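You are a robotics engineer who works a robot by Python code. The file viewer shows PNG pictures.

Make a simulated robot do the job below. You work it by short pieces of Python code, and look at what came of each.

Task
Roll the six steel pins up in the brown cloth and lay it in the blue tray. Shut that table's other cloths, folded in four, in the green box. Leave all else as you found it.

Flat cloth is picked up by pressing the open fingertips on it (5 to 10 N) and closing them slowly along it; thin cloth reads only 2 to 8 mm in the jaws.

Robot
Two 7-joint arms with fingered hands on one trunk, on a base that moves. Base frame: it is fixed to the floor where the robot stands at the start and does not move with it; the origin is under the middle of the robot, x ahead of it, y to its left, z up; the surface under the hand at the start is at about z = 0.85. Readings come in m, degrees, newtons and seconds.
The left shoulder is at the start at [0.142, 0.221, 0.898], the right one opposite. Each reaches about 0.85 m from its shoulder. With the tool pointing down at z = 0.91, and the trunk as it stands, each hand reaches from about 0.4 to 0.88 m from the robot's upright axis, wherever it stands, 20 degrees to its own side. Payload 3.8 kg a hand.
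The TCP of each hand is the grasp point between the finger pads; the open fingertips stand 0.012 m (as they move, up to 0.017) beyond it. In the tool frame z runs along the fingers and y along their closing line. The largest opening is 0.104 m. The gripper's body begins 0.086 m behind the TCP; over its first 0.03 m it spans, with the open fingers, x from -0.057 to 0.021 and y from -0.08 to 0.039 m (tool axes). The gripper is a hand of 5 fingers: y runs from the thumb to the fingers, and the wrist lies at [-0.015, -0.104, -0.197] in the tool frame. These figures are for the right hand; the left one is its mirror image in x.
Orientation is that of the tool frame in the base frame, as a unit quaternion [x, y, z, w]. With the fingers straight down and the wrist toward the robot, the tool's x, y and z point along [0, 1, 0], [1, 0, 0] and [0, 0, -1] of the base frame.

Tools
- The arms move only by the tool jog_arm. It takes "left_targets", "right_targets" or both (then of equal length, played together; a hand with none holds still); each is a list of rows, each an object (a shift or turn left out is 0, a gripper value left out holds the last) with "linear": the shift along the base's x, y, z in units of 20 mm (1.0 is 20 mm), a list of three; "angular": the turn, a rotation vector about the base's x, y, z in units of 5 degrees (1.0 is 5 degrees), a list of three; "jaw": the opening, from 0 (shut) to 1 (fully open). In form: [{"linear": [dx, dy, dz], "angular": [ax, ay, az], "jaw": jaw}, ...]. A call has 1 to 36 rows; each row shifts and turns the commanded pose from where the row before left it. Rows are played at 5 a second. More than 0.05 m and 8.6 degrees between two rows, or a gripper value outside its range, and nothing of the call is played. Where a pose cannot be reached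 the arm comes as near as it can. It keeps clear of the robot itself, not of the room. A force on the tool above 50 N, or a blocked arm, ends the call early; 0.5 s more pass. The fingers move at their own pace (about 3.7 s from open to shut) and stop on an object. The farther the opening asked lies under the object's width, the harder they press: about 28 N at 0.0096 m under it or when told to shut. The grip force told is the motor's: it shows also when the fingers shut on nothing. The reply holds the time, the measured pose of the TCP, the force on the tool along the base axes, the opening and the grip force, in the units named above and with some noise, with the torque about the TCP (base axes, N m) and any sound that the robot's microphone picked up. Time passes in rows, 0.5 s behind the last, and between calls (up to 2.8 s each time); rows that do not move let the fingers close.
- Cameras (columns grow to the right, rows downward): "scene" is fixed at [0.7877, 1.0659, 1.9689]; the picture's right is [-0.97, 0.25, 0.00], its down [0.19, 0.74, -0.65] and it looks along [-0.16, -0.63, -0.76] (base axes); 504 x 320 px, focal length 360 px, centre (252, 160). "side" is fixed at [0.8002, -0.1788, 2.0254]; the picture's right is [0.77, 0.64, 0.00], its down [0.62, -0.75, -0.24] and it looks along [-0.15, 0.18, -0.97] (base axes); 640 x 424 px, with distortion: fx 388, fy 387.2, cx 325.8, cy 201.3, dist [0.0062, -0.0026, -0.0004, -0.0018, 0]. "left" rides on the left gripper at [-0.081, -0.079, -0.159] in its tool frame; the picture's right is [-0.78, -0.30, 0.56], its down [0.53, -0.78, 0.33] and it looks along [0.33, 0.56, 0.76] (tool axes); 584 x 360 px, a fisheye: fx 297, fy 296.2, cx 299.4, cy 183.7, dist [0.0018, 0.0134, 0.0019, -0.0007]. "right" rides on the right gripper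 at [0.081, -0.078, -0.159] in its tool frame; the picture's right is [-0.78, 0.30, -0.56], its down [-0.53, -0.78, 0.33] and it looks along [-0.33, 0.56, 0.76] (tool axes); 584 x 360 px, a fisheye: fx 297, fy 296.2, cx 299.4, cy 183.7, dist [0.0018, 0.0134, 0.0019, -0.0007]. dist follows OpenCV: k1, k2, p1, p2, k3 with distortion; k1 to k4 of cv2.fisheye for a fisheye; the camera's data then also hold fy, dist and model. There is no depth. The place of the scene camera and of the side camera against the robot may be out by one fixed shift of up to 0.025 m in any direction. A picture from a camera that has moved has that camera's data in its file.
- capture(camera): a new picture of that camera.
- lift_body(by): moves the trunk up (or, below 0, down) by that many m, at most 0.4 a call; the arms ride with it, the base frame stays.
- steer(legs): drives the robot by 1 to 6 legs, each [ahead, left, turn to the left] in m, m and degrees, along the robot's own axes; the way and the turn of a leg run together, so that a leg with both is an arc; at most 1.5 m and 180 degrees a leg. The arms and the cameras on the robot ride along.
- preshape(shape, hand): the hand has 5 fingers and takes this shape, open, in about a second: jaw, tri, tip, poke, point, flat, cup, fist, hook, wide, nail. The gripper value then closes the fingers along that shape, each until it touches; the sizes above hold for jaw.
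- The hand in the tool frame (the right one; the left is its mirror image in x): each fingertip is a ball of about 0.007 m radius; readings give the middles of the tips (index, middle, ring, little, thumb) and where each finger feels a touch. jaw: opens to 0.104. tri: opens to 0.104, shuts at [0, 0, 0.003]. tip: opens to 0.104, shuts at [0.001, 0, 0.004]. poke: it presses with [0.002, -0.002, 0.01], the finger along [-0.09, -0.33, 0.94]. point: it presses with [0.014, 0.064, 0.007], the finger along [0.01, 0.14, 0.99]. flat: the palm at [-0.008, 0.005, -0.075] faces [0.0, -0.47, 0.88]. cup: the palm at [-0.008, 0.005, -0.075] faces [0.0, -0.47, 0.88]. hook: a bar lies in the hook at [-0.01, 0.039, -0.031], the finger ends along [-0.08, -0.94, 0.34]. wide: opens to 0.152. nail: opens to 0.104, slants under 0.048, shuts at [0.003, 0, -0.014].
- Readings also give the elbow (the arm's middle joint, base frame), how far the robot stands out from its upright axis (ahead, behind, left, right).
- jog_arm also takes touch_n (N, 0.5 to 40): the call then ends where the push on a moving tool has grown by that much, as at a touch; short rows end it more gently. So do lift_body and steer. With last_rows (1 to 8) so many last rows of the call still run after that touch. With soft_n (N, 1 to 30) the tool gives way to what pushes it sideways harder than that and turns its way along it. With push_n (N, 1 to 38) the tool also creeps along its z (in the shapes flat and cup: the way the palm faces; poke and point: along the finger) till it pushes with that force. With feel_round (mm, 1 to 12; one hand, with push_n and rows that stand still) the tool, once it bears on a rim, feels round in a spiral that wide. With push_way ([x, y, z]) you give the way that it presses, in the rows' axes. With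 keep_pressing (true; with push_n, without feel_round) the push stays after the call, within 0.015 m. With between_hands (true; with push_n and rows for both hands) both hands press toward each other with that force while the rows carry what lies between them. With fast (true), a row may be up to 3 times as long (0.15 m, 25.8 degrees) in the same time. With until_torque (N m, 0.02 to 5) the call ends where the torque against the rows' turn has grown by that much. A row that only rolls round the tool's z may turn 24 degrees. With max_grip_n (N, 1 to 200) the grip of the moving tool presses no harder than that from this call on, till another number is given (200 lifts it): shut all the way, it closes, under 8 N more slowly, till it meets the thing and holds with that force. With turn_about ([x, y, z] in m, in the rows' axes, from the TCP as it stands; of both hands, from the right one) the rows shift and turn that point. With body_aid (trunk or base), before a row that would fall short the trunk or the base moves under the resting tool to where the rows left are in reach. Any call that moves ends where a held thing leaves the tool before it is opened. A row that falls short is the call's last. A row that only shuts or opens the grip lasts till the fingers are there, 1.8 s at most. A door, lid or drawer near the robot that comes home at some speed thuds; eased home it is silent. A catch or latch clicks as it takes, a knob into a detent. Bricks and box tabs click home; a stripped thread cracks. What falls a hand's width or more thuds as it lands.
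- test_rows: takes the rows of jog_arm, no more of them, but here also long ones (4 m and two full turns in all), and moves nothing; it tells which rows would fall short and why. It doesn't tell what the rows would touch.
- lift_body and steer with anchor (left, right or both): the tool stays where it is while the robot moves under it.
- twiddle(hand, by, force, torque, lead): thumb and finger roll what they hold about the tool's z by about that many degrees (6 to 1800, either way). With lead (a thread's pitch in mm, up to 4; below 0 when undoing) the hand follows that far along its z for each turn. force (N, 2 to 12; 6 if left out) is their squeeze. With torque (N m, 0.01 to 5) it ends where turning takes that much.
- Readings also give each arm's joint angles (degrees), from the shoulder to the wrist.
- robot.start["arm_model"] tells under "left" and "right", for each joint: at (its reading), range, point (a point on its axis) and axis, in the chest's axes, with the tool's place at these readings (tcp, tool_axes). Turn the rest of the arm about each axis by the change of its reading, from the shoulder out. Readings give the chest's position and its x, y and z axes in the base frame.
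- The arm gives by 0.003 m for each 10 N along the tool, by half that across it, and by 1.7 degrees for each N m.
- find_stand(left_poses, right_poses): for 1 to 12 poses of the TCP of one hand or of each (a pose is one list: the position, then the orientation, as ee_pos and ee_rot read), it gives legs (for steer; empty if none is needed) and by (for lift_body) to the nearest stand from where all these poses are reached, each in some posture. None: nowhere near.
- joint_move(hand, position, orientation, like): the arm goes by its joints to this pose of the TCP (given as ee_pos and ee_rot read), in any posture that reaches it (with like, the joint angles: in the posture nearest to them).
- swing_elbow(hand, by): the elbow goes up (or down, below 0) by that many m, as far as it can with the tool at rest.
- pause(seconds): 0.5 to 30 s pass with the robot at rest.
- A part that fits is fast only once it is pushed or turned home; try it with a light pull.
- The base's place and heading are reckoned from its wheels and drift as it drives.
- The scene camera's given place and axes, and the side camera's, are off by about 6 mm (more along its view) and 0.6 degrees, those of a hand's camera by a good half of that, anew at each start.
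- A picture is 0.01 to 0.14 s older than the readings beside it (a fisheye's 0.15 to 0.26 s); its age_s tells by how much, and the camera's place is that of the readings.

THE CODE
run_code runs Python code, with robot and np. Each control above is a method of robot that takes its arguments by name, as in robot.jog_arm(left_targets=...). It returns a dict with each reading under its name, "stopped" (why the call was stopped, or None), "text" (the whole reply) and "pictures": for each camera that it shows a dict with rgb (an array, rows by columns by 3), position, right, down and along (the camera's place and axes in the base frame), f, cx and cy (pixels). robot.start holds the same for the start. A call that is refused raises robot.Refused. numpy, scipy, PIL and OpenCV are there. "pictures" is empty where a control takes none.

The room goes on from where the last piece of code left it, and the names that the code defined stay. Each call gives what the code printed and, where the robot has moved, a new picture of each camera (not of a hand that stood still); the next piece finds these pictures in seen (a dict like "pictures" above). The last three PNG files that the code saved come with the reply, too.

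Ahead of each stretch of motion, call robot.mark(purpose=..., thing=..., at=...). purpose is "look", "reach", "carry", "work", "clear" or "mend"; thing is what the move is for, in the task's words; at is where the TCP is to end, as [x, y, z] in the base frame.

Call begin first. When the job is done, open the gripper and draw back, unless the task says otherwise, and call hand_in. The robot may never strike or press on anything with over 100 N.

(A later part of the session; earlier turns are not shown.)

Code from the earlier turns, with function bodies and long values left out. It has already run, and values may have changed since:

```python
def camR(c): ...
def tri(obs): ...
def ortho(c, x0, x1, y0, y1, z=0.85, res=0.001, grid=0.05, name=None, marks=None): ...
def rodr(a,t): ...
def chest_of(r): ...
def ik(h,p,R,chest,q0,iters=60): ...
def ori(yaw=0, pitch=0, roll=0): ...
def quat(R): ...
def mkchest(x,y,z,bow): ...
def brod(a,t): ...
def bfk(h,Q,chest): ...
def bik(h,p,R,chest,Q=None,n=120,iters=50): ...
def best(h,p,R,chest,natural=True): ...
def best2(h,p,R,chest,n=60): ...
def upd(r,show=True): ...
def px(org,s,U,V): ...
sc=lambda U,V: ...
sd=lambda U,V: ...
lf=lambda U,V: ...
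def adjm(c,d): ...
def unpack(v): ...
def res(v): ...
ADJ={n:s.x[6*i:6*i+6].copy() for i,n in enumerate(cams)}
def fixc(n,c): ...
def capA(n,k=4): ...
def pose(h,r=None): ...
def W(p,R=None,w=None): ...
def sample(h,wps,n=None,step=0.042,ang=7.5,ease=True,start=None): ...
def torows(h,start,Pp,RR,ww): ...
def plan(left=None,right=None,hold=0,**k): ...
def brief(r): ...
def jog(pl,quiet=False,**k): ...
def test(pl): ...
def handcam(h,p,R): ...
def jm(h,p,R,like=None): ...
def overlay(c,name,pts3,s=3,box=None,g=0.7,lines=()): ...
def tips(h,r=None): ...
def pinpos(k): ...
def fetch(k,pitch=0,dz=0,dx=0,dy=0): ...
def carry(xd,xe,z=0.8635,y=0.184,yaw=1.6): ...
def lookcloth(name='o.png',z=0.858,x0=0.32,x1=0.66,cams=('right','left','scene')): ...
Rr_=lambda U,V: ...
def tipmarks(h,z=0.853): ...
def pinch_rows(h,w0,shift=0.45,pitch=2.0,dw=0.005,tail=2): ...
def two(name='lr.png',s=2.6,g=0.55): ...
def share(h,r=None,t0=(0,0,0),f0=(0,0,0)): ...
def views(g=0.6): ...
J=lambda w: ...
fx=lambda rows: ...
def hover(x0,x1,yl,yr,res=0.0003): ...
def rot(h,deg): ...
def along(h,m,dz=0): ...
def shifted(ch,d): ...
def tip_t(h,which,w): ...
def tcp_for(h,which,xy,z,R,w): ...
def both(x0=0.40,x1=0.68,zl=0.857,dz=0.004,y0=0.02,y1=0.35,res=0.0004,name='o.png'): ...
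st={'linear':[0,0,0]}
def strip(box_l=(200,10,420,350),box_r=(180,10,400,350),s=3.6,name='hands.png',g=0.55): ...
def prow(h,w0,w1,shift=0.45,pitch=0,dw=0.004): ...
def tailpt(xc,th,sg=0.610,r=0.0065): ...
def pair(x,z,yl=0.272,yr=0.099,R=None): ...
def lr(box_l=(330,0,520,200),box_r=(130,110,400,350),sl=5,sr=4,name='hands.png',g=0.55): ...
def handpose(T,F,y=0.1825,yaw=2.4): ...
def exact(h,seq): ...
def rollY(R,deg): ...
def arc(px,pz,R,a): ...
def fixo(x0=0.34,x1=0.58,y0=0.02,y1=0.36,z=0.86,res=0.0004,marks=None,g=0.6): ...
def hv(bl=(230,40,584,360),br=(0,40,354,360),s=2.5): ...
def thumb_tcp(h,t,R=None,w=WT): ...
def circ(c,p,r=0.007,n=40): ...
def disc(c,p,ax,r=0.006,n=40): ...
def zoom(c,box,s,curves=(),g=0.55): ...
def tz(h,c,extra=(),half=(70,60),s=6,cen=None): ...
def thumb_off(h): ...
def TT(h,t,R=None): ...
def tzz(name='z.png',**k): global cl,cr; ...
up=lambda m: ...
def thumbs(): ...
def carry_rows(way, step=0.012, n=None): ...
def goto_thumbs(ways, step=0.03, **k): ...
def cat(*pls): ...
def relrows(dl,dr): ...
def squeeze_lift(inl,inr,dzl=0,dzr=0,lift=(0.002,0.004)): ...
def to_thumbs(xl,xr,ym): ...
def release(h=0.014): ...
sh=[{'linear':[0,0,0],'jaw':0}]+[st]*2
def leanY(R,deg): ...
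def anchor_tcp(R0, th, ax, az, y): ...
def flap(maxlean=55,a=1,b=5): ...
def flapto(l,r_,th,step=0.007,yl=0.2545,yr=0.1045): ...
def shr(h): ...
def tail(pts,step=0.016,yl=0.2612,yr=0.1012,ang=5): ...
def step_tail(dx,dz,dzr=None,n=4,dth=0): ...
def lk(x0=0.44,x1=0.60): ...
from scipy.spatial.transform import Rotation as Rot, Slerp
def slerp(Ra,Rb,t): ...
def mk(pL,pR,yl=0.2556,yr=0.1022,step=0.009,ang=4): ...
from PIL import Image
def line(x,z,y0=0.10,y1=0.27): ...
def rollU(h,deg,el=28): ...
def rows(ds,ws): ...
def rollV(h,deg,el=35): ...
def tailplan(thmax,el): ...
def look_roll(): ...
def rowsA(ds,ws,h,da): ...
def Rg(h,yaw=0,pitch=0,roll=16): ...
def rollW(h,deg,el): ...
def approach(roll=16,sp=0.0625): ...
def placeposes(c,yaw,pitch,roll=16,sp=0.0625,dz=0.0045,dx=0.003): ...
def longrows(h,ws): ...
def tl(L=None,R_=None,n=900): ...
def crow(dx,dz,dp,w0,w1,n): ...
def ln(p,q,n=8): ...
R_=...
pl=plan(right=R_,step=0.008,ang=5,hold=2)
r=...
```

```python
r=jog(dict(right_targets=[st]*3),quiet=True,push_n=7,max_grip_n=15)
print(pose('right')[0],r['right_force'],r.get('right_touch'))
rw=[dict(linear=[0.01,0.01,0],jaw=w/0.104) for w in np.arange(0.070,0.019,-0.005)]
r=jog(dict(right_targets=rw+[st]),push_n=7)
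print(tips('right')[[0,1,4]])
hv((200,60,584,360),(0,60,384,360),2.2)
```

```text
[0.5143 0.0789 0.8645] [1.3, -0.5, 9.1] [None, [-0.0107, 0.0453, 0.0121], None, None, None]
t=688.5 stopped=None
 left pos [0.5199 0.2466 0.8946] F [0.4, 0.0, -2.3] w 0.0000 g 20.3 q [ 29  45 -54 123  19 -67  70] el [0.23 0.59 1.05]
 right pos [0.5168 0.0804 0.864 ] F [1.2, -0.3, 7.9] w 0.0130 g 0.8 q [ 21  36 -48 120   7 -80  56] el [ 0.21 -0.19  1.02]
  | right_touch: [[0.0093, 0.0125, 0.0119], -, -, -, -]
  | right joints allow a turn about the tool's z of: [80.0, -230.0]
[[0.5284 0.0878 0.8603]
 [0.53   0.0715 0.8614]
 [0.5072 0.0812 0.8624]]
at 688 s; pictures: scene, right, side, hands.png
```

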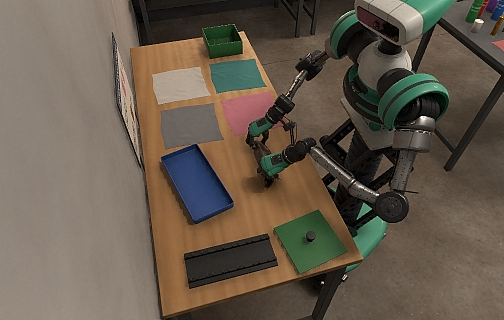

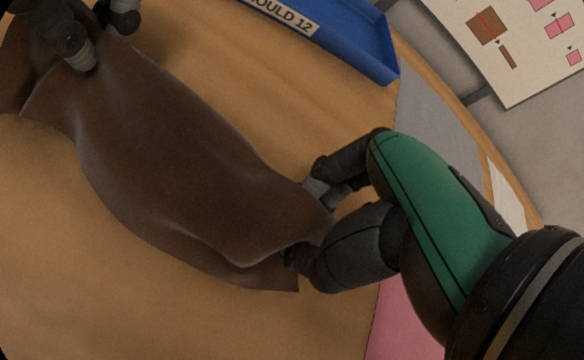

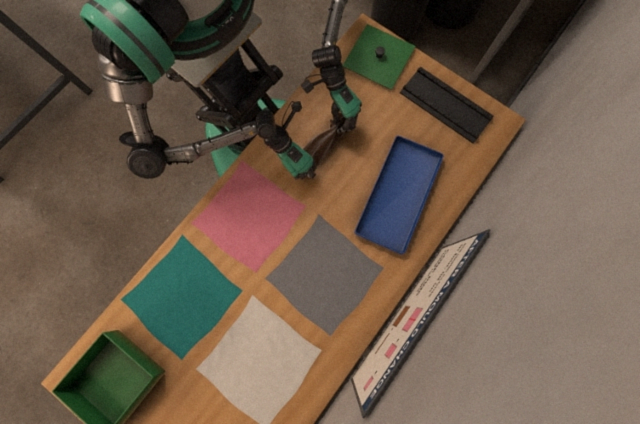

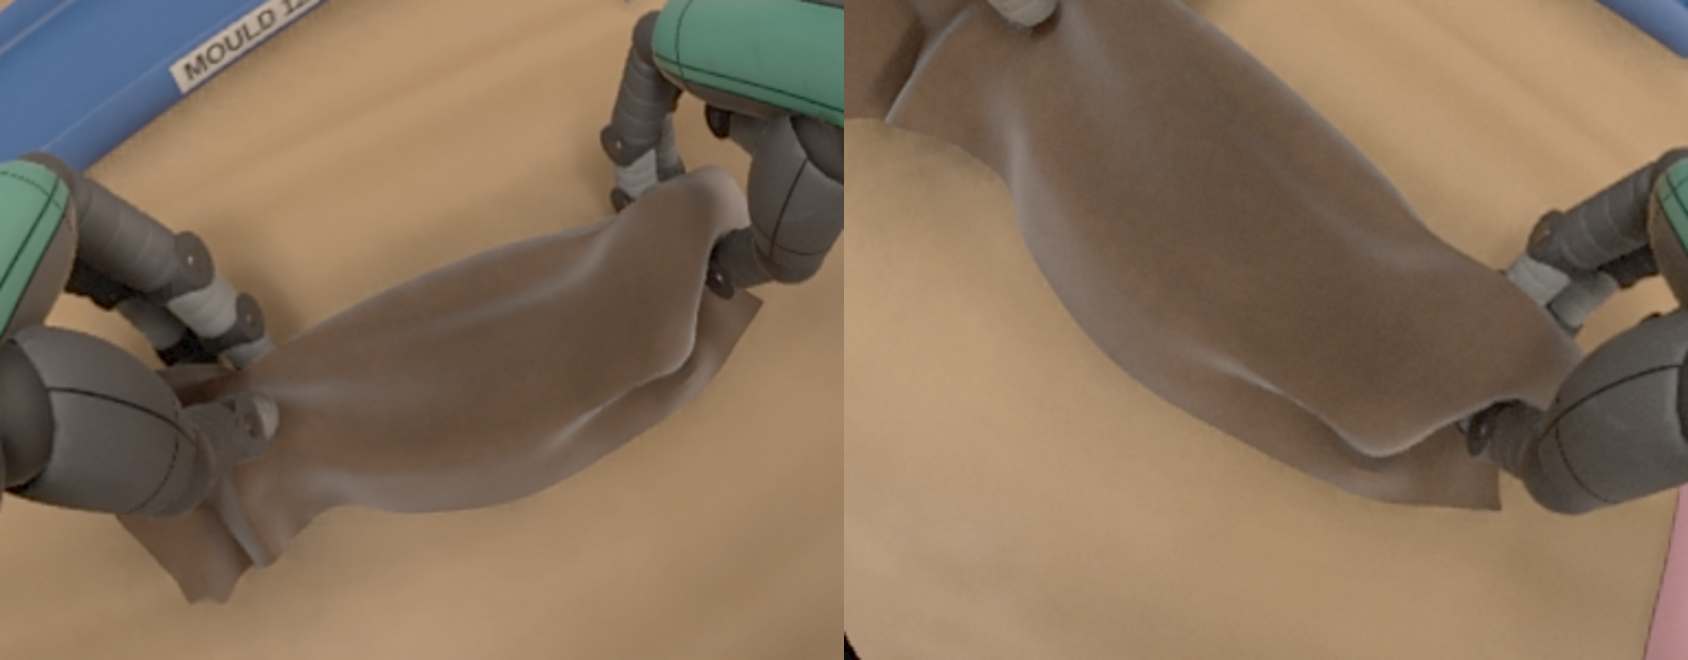

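```python
r=jog(dict(right_targets=sh),push_n=5,max_grip_n=15)
print(tips('right')[[0,1,4]])
robot.mark(purpose='carry', thing='rolled brown cloth', at=[0.82,0.113,0.885])
r=jog(dict(right_targets=[dict(linear=[0,0,0.15])]*6+[st]*3))
print(tips('right')[[0,1,4]])
hv((200,60,584,360),(0,60,384,360),2.2)
```

```text
t=689.8 stopped=None
 left pos [0.5202 0.2467 0.8944] F [0.1, -0.5, -2.3] w 0.0000 g 20.1 q [ 29  45 -54 123  19 -67  70] el [0.23 0.59 1.05]
 right pos [0.5163 0.0807 0.864 ] F [1.4, 0.6, 4.7] w 0.0083 g 15.0 q [ 21  36 -48 120   7 -80  56] el [ 0.21 -0.19  1.02]
  | left_mean force: [0.12, -0.36, -2.1]
  | right_mean force: [1.85, 0.8, 4.9]
  | right_touch: [[0.0074, 0.0117, 0.0118], -, -, -, -]
  | right joints allow a turn about the tool's z of: [80.0, -230.0]
[[0.5275 0.0881 0.8595]
 [0.5268 0.0721 0.862 ]
 [0.51   0.0818 0.8631]]
t=691.8 stopped=None
 left pos [0.5204 0.2468 0.8941] F [0.1, -0.2, -2.2] w 0.0000 g 20.0 q [ 29  45 -54 123  19 -67  70] el [0.23 0.59 1.05]
 right pos [0.5166 0.0811 0.8789] F [0.5, 0.7, -1.7] w 0.0084 g 14.8 q [ 22  36 -47 122   8 -82  55] el [ 0.21 -0.19  1.02]
  | left_mean force: [0.03, -0.29, -2.23]
  | right_mean force: [0.44, 0.86, -1.69]
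  | right joints allow a turn about the tool's z of: [70.0, -230.0]
[[0.5278 0.089  0.8766]
 [0.5273 0.0727 0.876 ]
 [0.5103 0.0822 0.878 ]]
at 692 s; pictures: scene, right, side, hands.png
```

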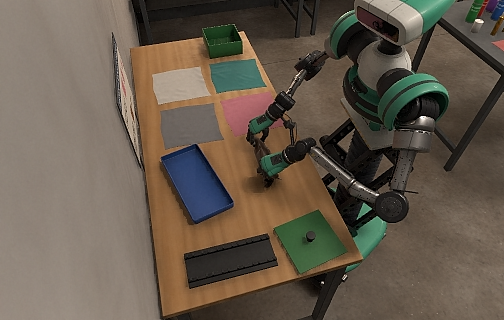

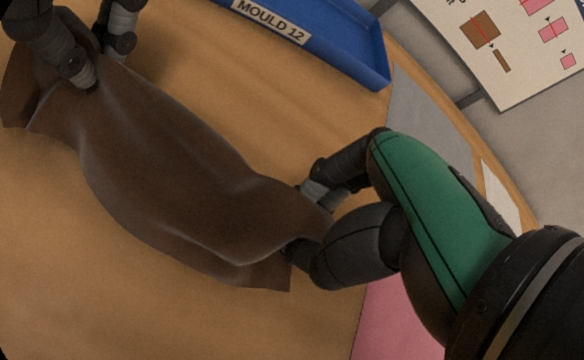

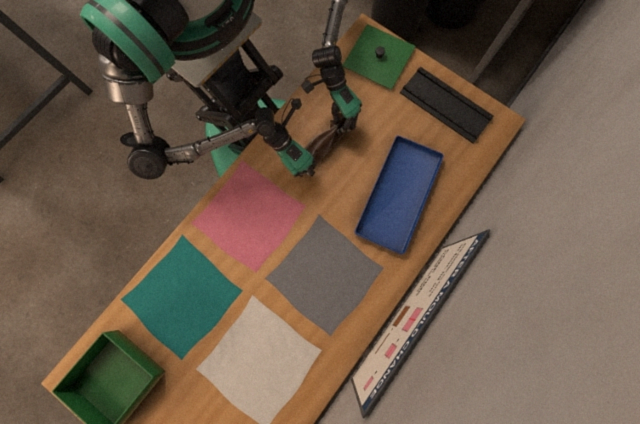

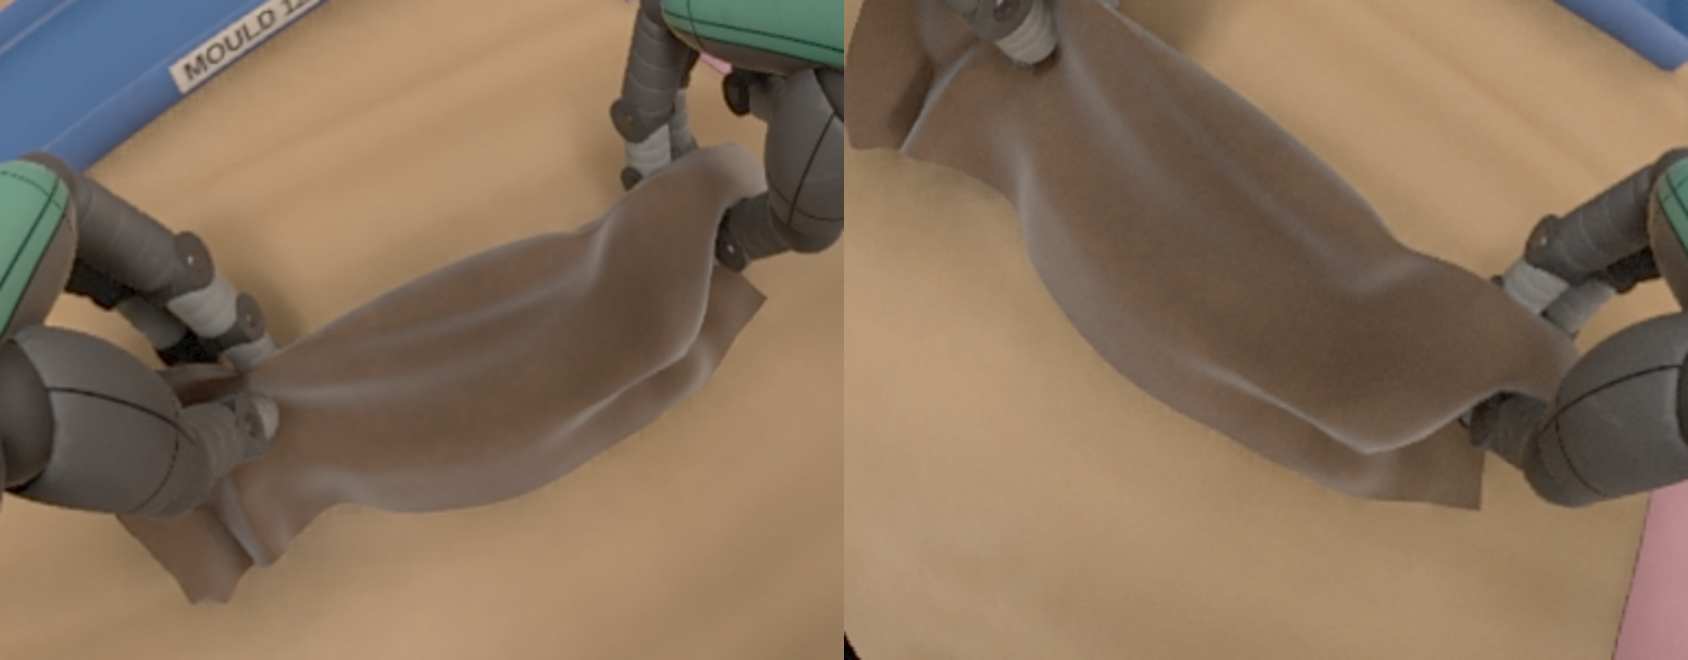

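```python
r=jog(dict(left_targets=[dict(linear=[0,0,0.09])]*5+[st]*3,right_targets=[dict(linear=[0,0,0.09])]*5+[st]*3))
print(tips('left')[[0,1,4]],tips('right')[[0,1,4]])
fixo(0.42,0.60,0.02,0.34,z=0.862,res=0.0004)
hv((200,60,584,360),(0,60,384,360),2.2)
```

```text
t=694.2 stopped=None
 left pos [0.5205 0.2469 0.9038] F [-0.1, -1.1, -5.2] w 0.0000 g 20.0 q [ 30  45 -53 124  20 -68  70] el [0.23 0.59 1.06]
 right pos [0.5163 0.0809 0.8887] F [0.7, 1.3, -2.7] w 0.0075 g 15.2 q [ 22  36 -46 123   9 -84  54] el [ 0.22 -0.19  1.02]
  | left_mean force: [-0.02, -1.02, -5.17]
  | right_mean force: [0.59, 1.31, -2.71]
  | left joints allow a turn about the tool's z of: [230.0, -60.0]
  | right joints allow a turn about the tool's z of: [70.0, -230.0]
[[0.5276 0.2359 0.9034]
 [0.5299 0.2532 0.8971]
 [0.5149 0.2447 0.9019]] [[0.5268 0.0902 0.8852]
 [0.5263 0.0731 0.8859]
 [0.5088 0.0813 0.8871]]
at 695 s; pictures: scene, right, left, side, fo.png, hands.png
```

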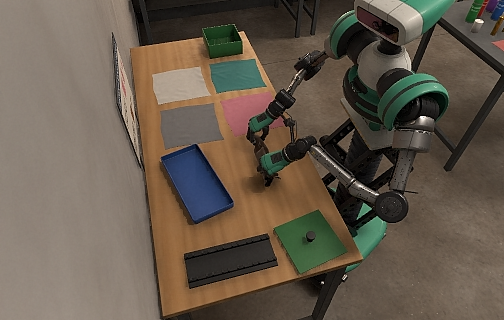

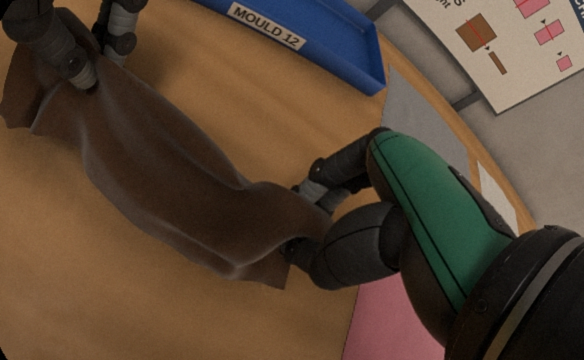

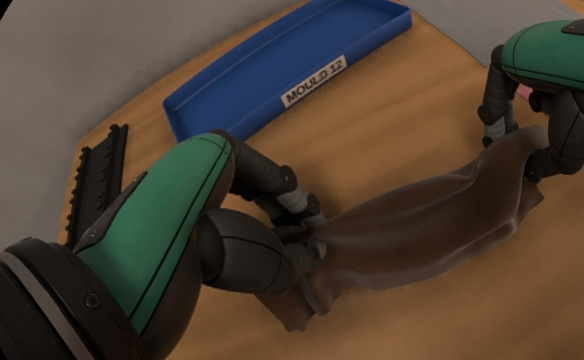

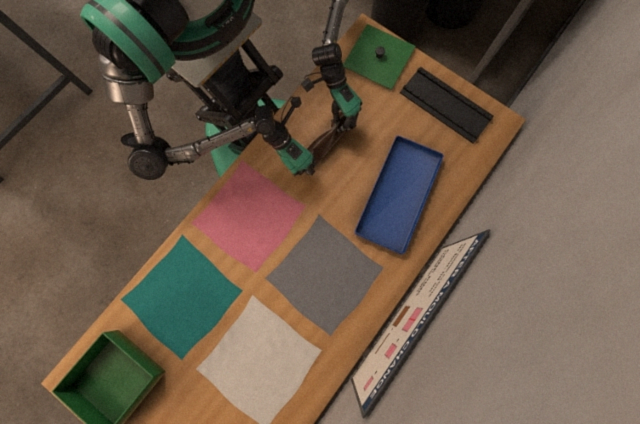

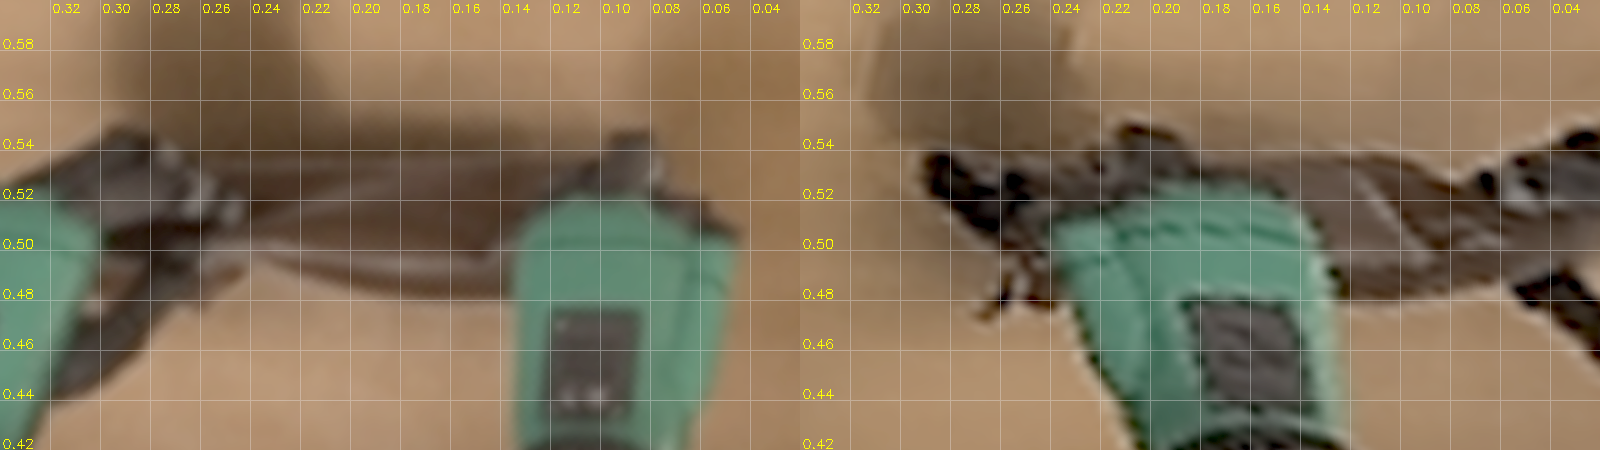

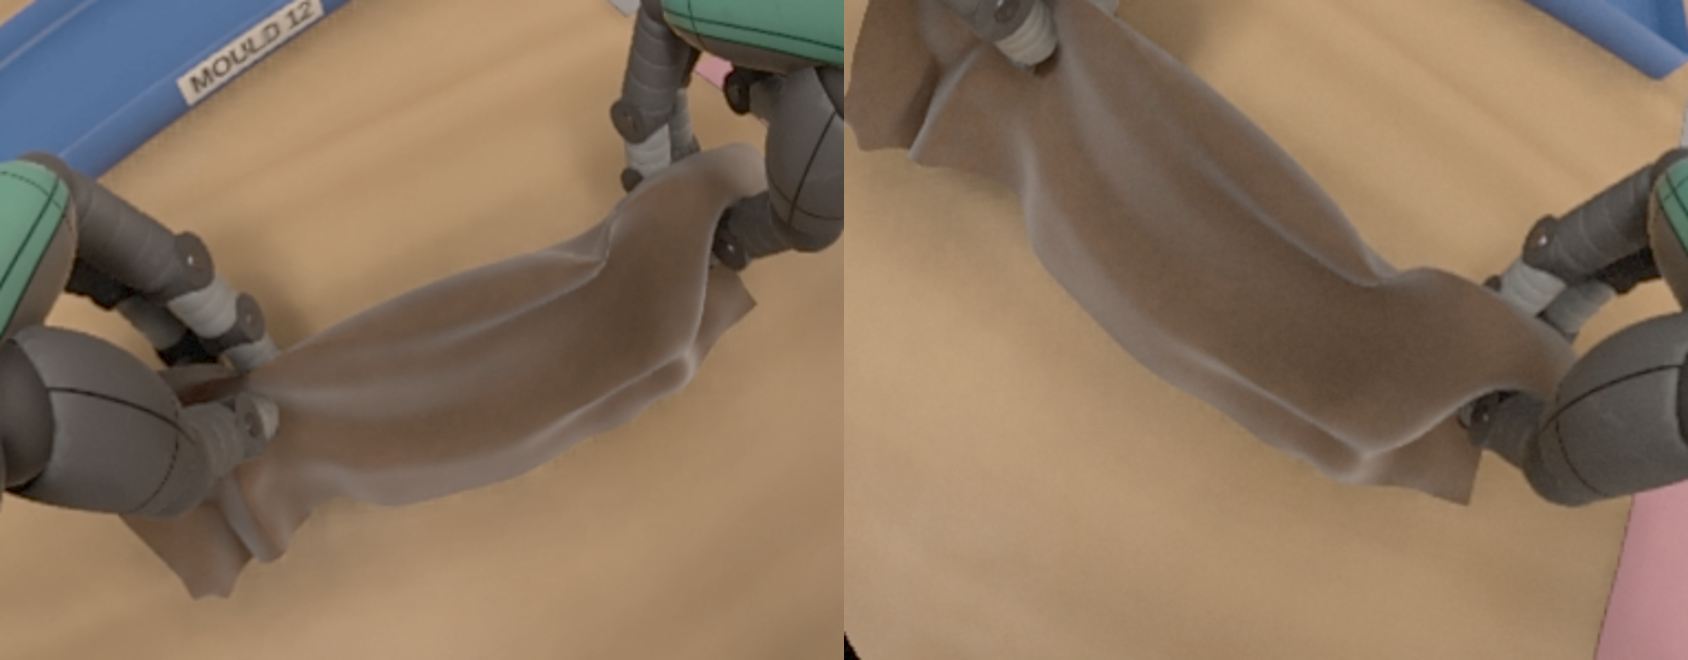

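```python
cl=capA('left',4); cr=capA('right',4); cs=capA('side',4)
ims=[]
for c,z in ((cl,0.880),(cr,0.885),(cs,0.883)):
    o=ortho(c,0.64,0.96,-0.02,0.42,z=z,res=0.0008,grid=0.04)
    ims.append(np.array(o))
Image.fromarray(np.hstack(ims)).save('z.png')
TY=15.5; ax_=np.array([-np.sin(np.radians(TY)),np.cos(np.radians(TY)),0]); nx_=np.array([np.cos(np.radians(TY)),np.sin(np.radians(TY)),0])
C=np.array([0.793,0.205,0])
def tp(off,dz,pitch=15,yaw=TY,c=None):
    a=np.array([-np.sin(np.radians(yaw)),np.cos(np.radians(yaw)),0])
    c=C+off*nx_ if c is None else np.array([c[0],c[1],0])
    return W(c+0.072*a+[0,0,0.9038+dz],Rg('left',yaw,2+pitch,16)),W(c-0.094*a+[0,0,0.8887+dz],Rg('right',yaw,0.6+pitch,0))
for p in (10,20):
    ways=[tp(0,0.03,0,0,(0.52,0.175)),tp(0,0.058,p*0.5,8,(0.63,0.185)),tp(-0.04,0.058,p),tp(0.02,0.045,p),tp(0.02,0.012,p),tp(-0.02,0.002,p),tp(-0.04,-0.01,p)]
    print(p,tl([w[0] for w in ways],[w[1] for w in ways],1200))
```

```text
10 every row is in reach
20 every row is in reach
at 698 s; pictures: scene, side, z.png
```

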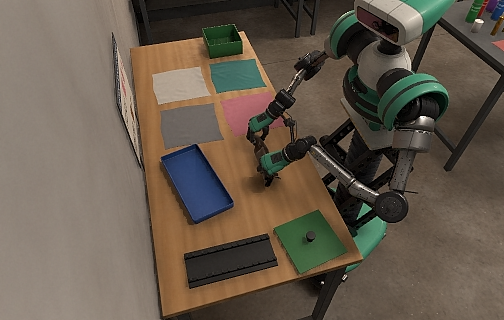

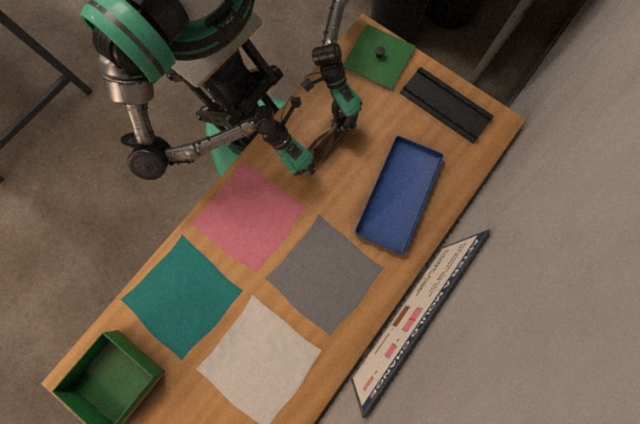

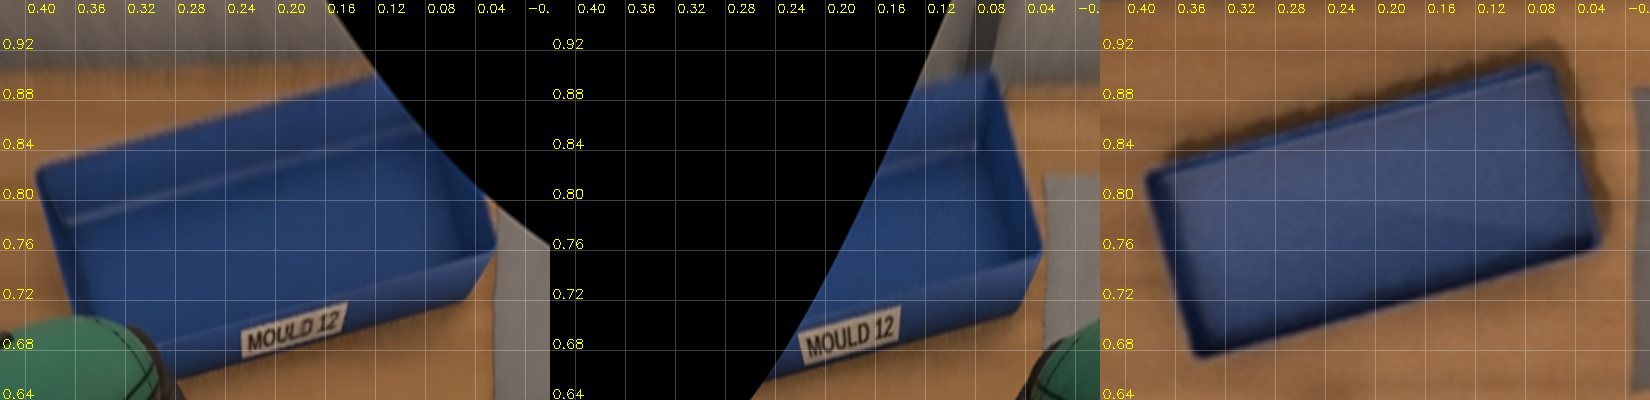

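```python
def up(w,dz): return W(w['p']+[0,0,dz],w['R'],w['w'])
ways=[tp(0,0.022,0,0,(0.520,0.175)),tp(0,0.050,4,4,(0.58,0.18)),tp(0,0.058,8,10,(0.67,0.187)),tp(-0.035,0.056,12),tp(0.015,0.040,12)]
# keep the hands' present offset from the nominal line
dl=pose('left')[0]-tp(0,0,0,0,(0.5185,0.175))[0]['p']; dr=pose('right')[0]-tp(0,0,0,0,(0.5185,0.175))[1]['p']
print(dl,dr)
def adj(ws,zl=0.004):
    return [W(w[0]['p']+dl+[0,0,zl],w[0]['R']) for w in ws],[W(w[1]['p']+dr,w[1]['R']) for w in ws]
ways[0]=tp(0,0.022,0,0,(0.5195,0.175))
L,R_=adj(ways)
pl=plan(left=L,right=R_,step=0.015,ang=4,hold=3)
print(len(pl['left_targets']))
r=jog(pl)
hv((150,0,584,360),(0,0,434,360),2.0)
fixo(0.66,0.92,0.02,0.38,z=0.90,res=0.00045)
```

```text
[ 0.002  -0.0001  0.    ] [-0.0022 -0.0001  0.    ]
28
t=704.7 stopped=None
 left pos [0.7902 0.2785 0.9471] F [0.3, -0.8, -4.8] w 0.0000 g 20.1 q [ 54  20 -51  71  14 -54  64] el [0.35 0.48 1.09]
 right pos [0.83   0.1181 0.9289] F [0.4, 1.4, -3.1] w 0.0073 g 14.9 q [ 64   4 -44  39  31 -41  10] el [ 0.38 -0.04  1.12]
  | left_mean force: [0.25, -0.91, -4.98]
  | right_mean force: [0.51, 1.18, -3.03]
  | left joints allow a turn about the tool's z of: [40.0, -70.0]
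  | right joints allow a turn about the tool's z of: [40.0, -10.0]
Traceback (most recent call last):
  File "code12", line 34, in capA
    def capA(n,k=4): return fixc(n,cap(n,k))
                            ~~~~^^^^^^^^^^^^
  File "code12", line 33, in fixc
    def fixc(n,c): return adj(c,ADJ[n]) if n in('side','scene') else adjm(c,ADJ[n])
                                                                     ~~~~^^^^^^^^^^
  File "code12", line 10, in adjm
    R=camR(c); return adj(c,np.r_[d[:3]@R,d[3:6]@R])
                      ~~~^^^^^^^^^^^^^^^^^^^^^^^^^^^
  File "code294", line 7, in adj
    return [W(w[0]['p']+dl+[0,0,zl],w[0]['R']) for w in ws],[W(w[1]['p']+dr,w[1]['R']) for w in ws]
              ~~~~^^^^^
TypeError: string indices must be integers, not 'str'
at 705 s; pictures: scene, right, left, side
```

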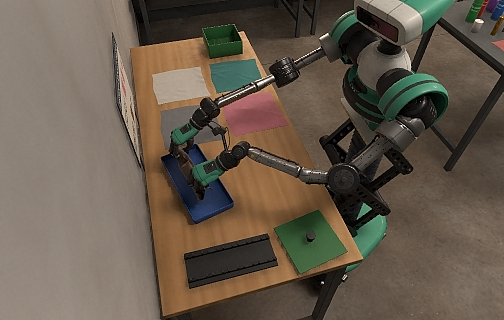

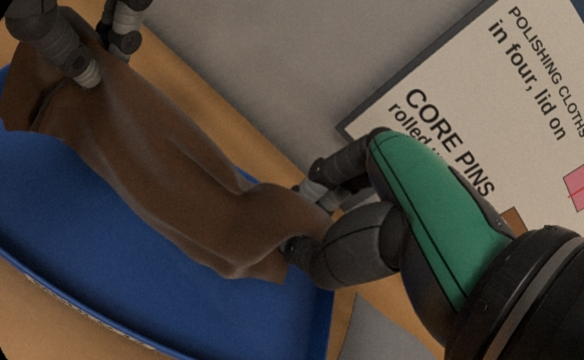

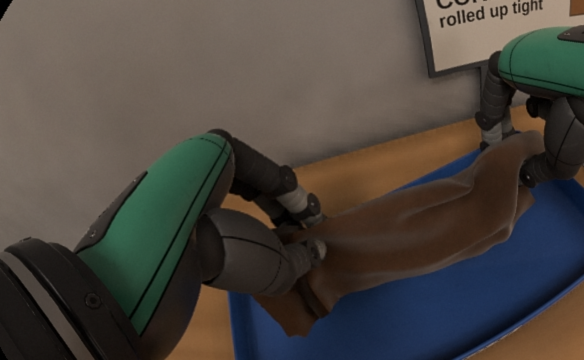

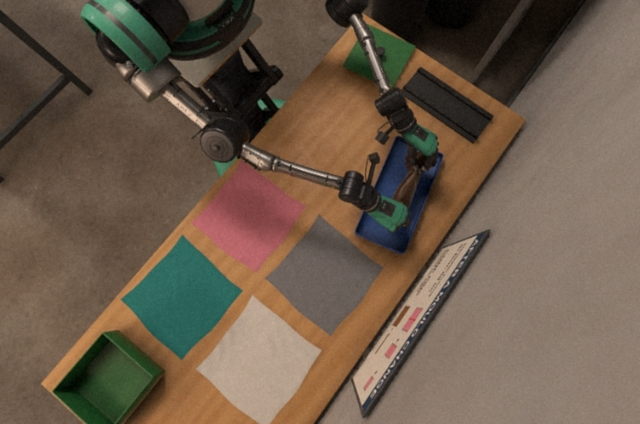

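```python
adjw=adj
raw=seen['side']
print(ADJ)
print(np.array(cs['position'])-np.array(raw['position']))
Ra=np.array([cs['right'],cs['down'],cs['along']]); Rb=np.array([raw['right'],raw['down'],raw['along']])
print(Rot.from_matrix(Ra.T@Rb).as_rotvec())
print({k:(v if k!='rgb' else None) for k,v in cs.items()})
print({k:(v if k!='rgb' else None) for k,v in raw.items()})
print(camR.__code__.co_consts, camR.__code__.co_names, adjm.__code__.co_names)
```

```text
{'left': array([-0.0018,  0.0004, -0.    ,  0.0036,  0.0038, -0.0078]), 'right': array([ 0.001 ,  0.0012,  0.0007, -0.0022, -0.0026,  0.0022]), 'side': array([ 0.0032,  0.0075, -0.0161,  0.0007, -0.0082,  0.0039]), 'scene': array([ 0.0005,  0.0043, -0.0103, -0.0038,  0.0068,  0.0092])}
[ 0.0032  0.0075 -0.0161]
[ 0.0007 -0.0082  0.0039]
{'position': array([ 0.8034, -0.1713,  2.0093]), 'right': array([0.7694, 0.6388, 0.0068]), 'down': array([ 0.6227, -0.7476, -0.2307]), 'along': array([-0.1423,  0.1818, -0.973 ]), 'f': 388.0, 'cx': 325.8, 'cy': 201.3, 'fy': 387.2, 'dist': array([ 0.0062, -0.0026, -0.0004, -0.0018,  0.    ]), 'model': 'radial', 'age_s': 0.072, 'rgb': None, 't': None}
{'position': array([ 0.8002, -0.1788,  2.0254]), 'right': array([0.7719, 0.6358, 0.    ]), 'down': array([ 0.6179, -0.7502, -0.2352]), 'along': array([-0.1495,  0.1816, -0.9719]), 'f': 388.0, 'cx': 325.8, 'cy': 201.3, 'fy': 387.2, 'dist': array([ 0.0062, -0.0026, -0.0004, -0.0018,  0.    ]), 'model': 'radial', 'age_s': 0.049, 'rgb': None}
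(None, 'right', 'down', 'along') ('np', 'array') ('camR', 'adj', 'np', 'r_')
at 705 s; pictures: none, as the robot has not moved
```

```python
def adj(c,d):
    c=dict(c); Rm=Rot.from_rotvec(np.array(d[3:6],float)).as_matrix()
    c['position']=np.array(c['position'],float)+np.array(d[:3])
    for k in('right','down','along'): c[k]=Rm@np.array(c[k],float)
    return c
t=adj(raw,ADJ['side']); print(t['right'],cs['right'])
hv((150,0,584,360),(0,0,434,360),2.0)
fixo(0.68,0.92,0.02,0.38,z=0.90,res=0.00045)
```

```text
[0.7694 0.6388 0.0068] [0.7694 0.6388 0.0068]
at 705 s; pictures: hands.png, fo.png
```

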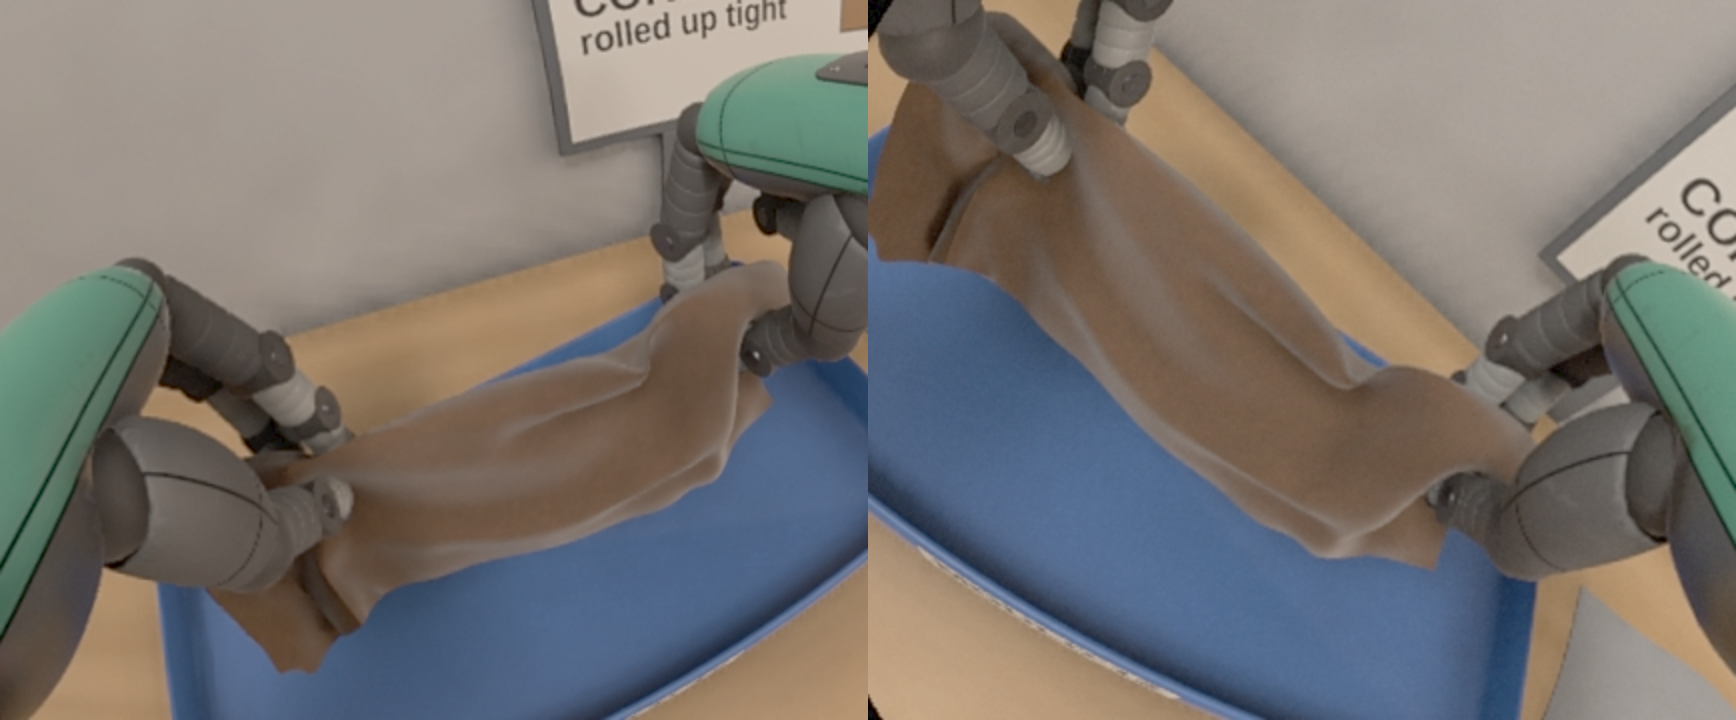

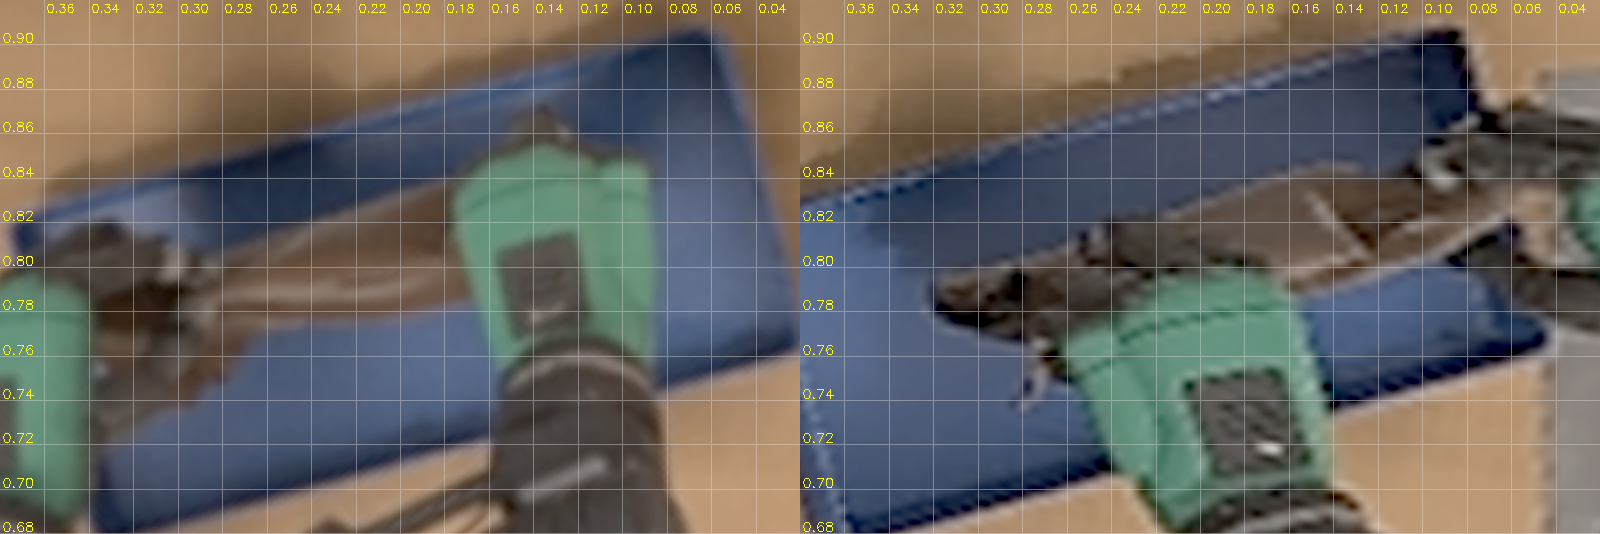

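```python
cl=capA('left',4); cr=capA('right',4)
for a,b in [((325,316),(33.5,130)),((535,199),(285,284)),((509,239),(233.5,278)),((343,298),(63,141)),((470,187),(243,193))]:
    p,e=tri([(cl,a),(cr,b)])
    print(np.round(p,3),'axis',round((p-C)@ax_,3),'normal',round((p-C)@nx_,3),np.round(e,1).tolist())
for h in('left','right'):
    p=pose(h)[0]; print(h,round((p-C)@ax_,3),round((p-C)@nx_,3),p[2])
```

```text
[0.751 0.275 0.914] axis 0.079 normal -0.022 [[-0.3, -5.9], [-5.5, 4.2]]
[0.825 0.089 0.88 ] axis -0.12 normal -0.0 [[0.2, -3.6], [-3.4, 2.1]]
[0.801 0.125 0.872] axis -0.08 normal -0.014 [[0.3, -6.6], [-6.2, 4.0]]
[0.767 0.266 0.903] axis 0.065 normal -0.009 [[-0.3, -5.3], [-4.9, 3.8]]
[0.812 0.162 0.939] axis -0.046 normal 0.007 [[0.5, -5.3], [-5.5, 2.9]]
left 0.072 0.017 0.9471
right -0.094 0.012 0.9289
at 705 s; pictures: none, as the robot has not moved
```

```python
def tq(nl,zl,pl_,nr,zr,pr):
    return (W(C+0.072*ax_+(nl+0.002)*nx_+[0,0,zl],Rg('left',TY,2+pl_,16)), W(C-0.094*ax_+(nr-0.002)*nx_+[0,0,zr],Rg('right',TY,0.6+pr,0)))
land=[tq(0.036,0.933,18,0.036,0.915,18),tq(0.022,0.920,20,0.022,0.903,20),tq(0.008,0.910,20,0.008,0.894,20)]
pl=plan(left=[w[0] for w in land],right=[w[1] for w in land],step=0.006,ang=3,hold=3)
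print(len(pl['left_targets']), robot.test_rows(**pl)['text'][:400])
```

```text
15 every row is in reach
left fingertips at the last pose, as now bent (base frame): [[0.792, 0.268, 0.912], [0.792, 0.285, 0.908], [0.748, 0.311, 0.961], [0.742, 0.322, 0.961], [0.779, 0.274, 0.906]]
right fingertips at the last pose, as now bent (base frame): [[0.832, 0.127, 0.894], [0.836, 0.111, 0.895], [0.804, 0.084, 0.954], [0.806, 0.072, 0.958], [0.819, 0.116, 0.89]]
at 705 s; pictures: scene, side
```

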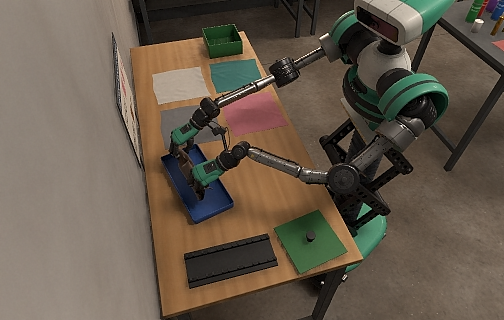

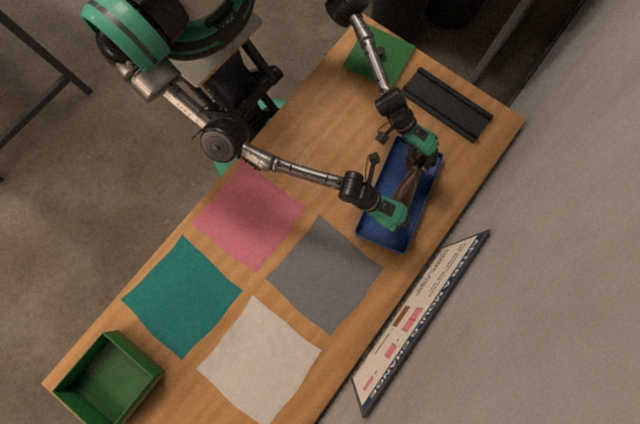

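```python
robot.mark(purpose='carry', thing='rolled brown cloth (into the blue tray)', at=[0.783,0.277,0.91])
r=jog(pl)
hv((150,0,584,360),(0,0,434,360),2.0)
fixo(0.68,0.92,0.02,0.38,z=0.87,res=0.00045)
```

```text
t=708.2 stopped=None
 left pos [0.7823 0.2768 0.9109] F [0.4, -0.7, -4.8] w 0.0000 g 19.9 q [ 48  20 -53  72  -2 -47  74] el [0.33 0.48 1.06]
 right pos [0.8238 0.1156 0.8943] F [1.0, 1.1, -1.9] w 0.0073 g 14.9 q [ 55   7 -43  46  24 -31  15] el [ 0.36 -0.06  1.08]
  | left_mean force: [0.25, -0.67, -4.67]
  | right_mean force: [0.98, 1.31, -2.02]
  | left joints allow a turn about the tool's z of: [40.0, -80.0]
  | right joints allow a turn about the tool's z of: [50.0, -10.0]
at 708 s; pictures: scene, right, left, side, hands.png, fo.png
```

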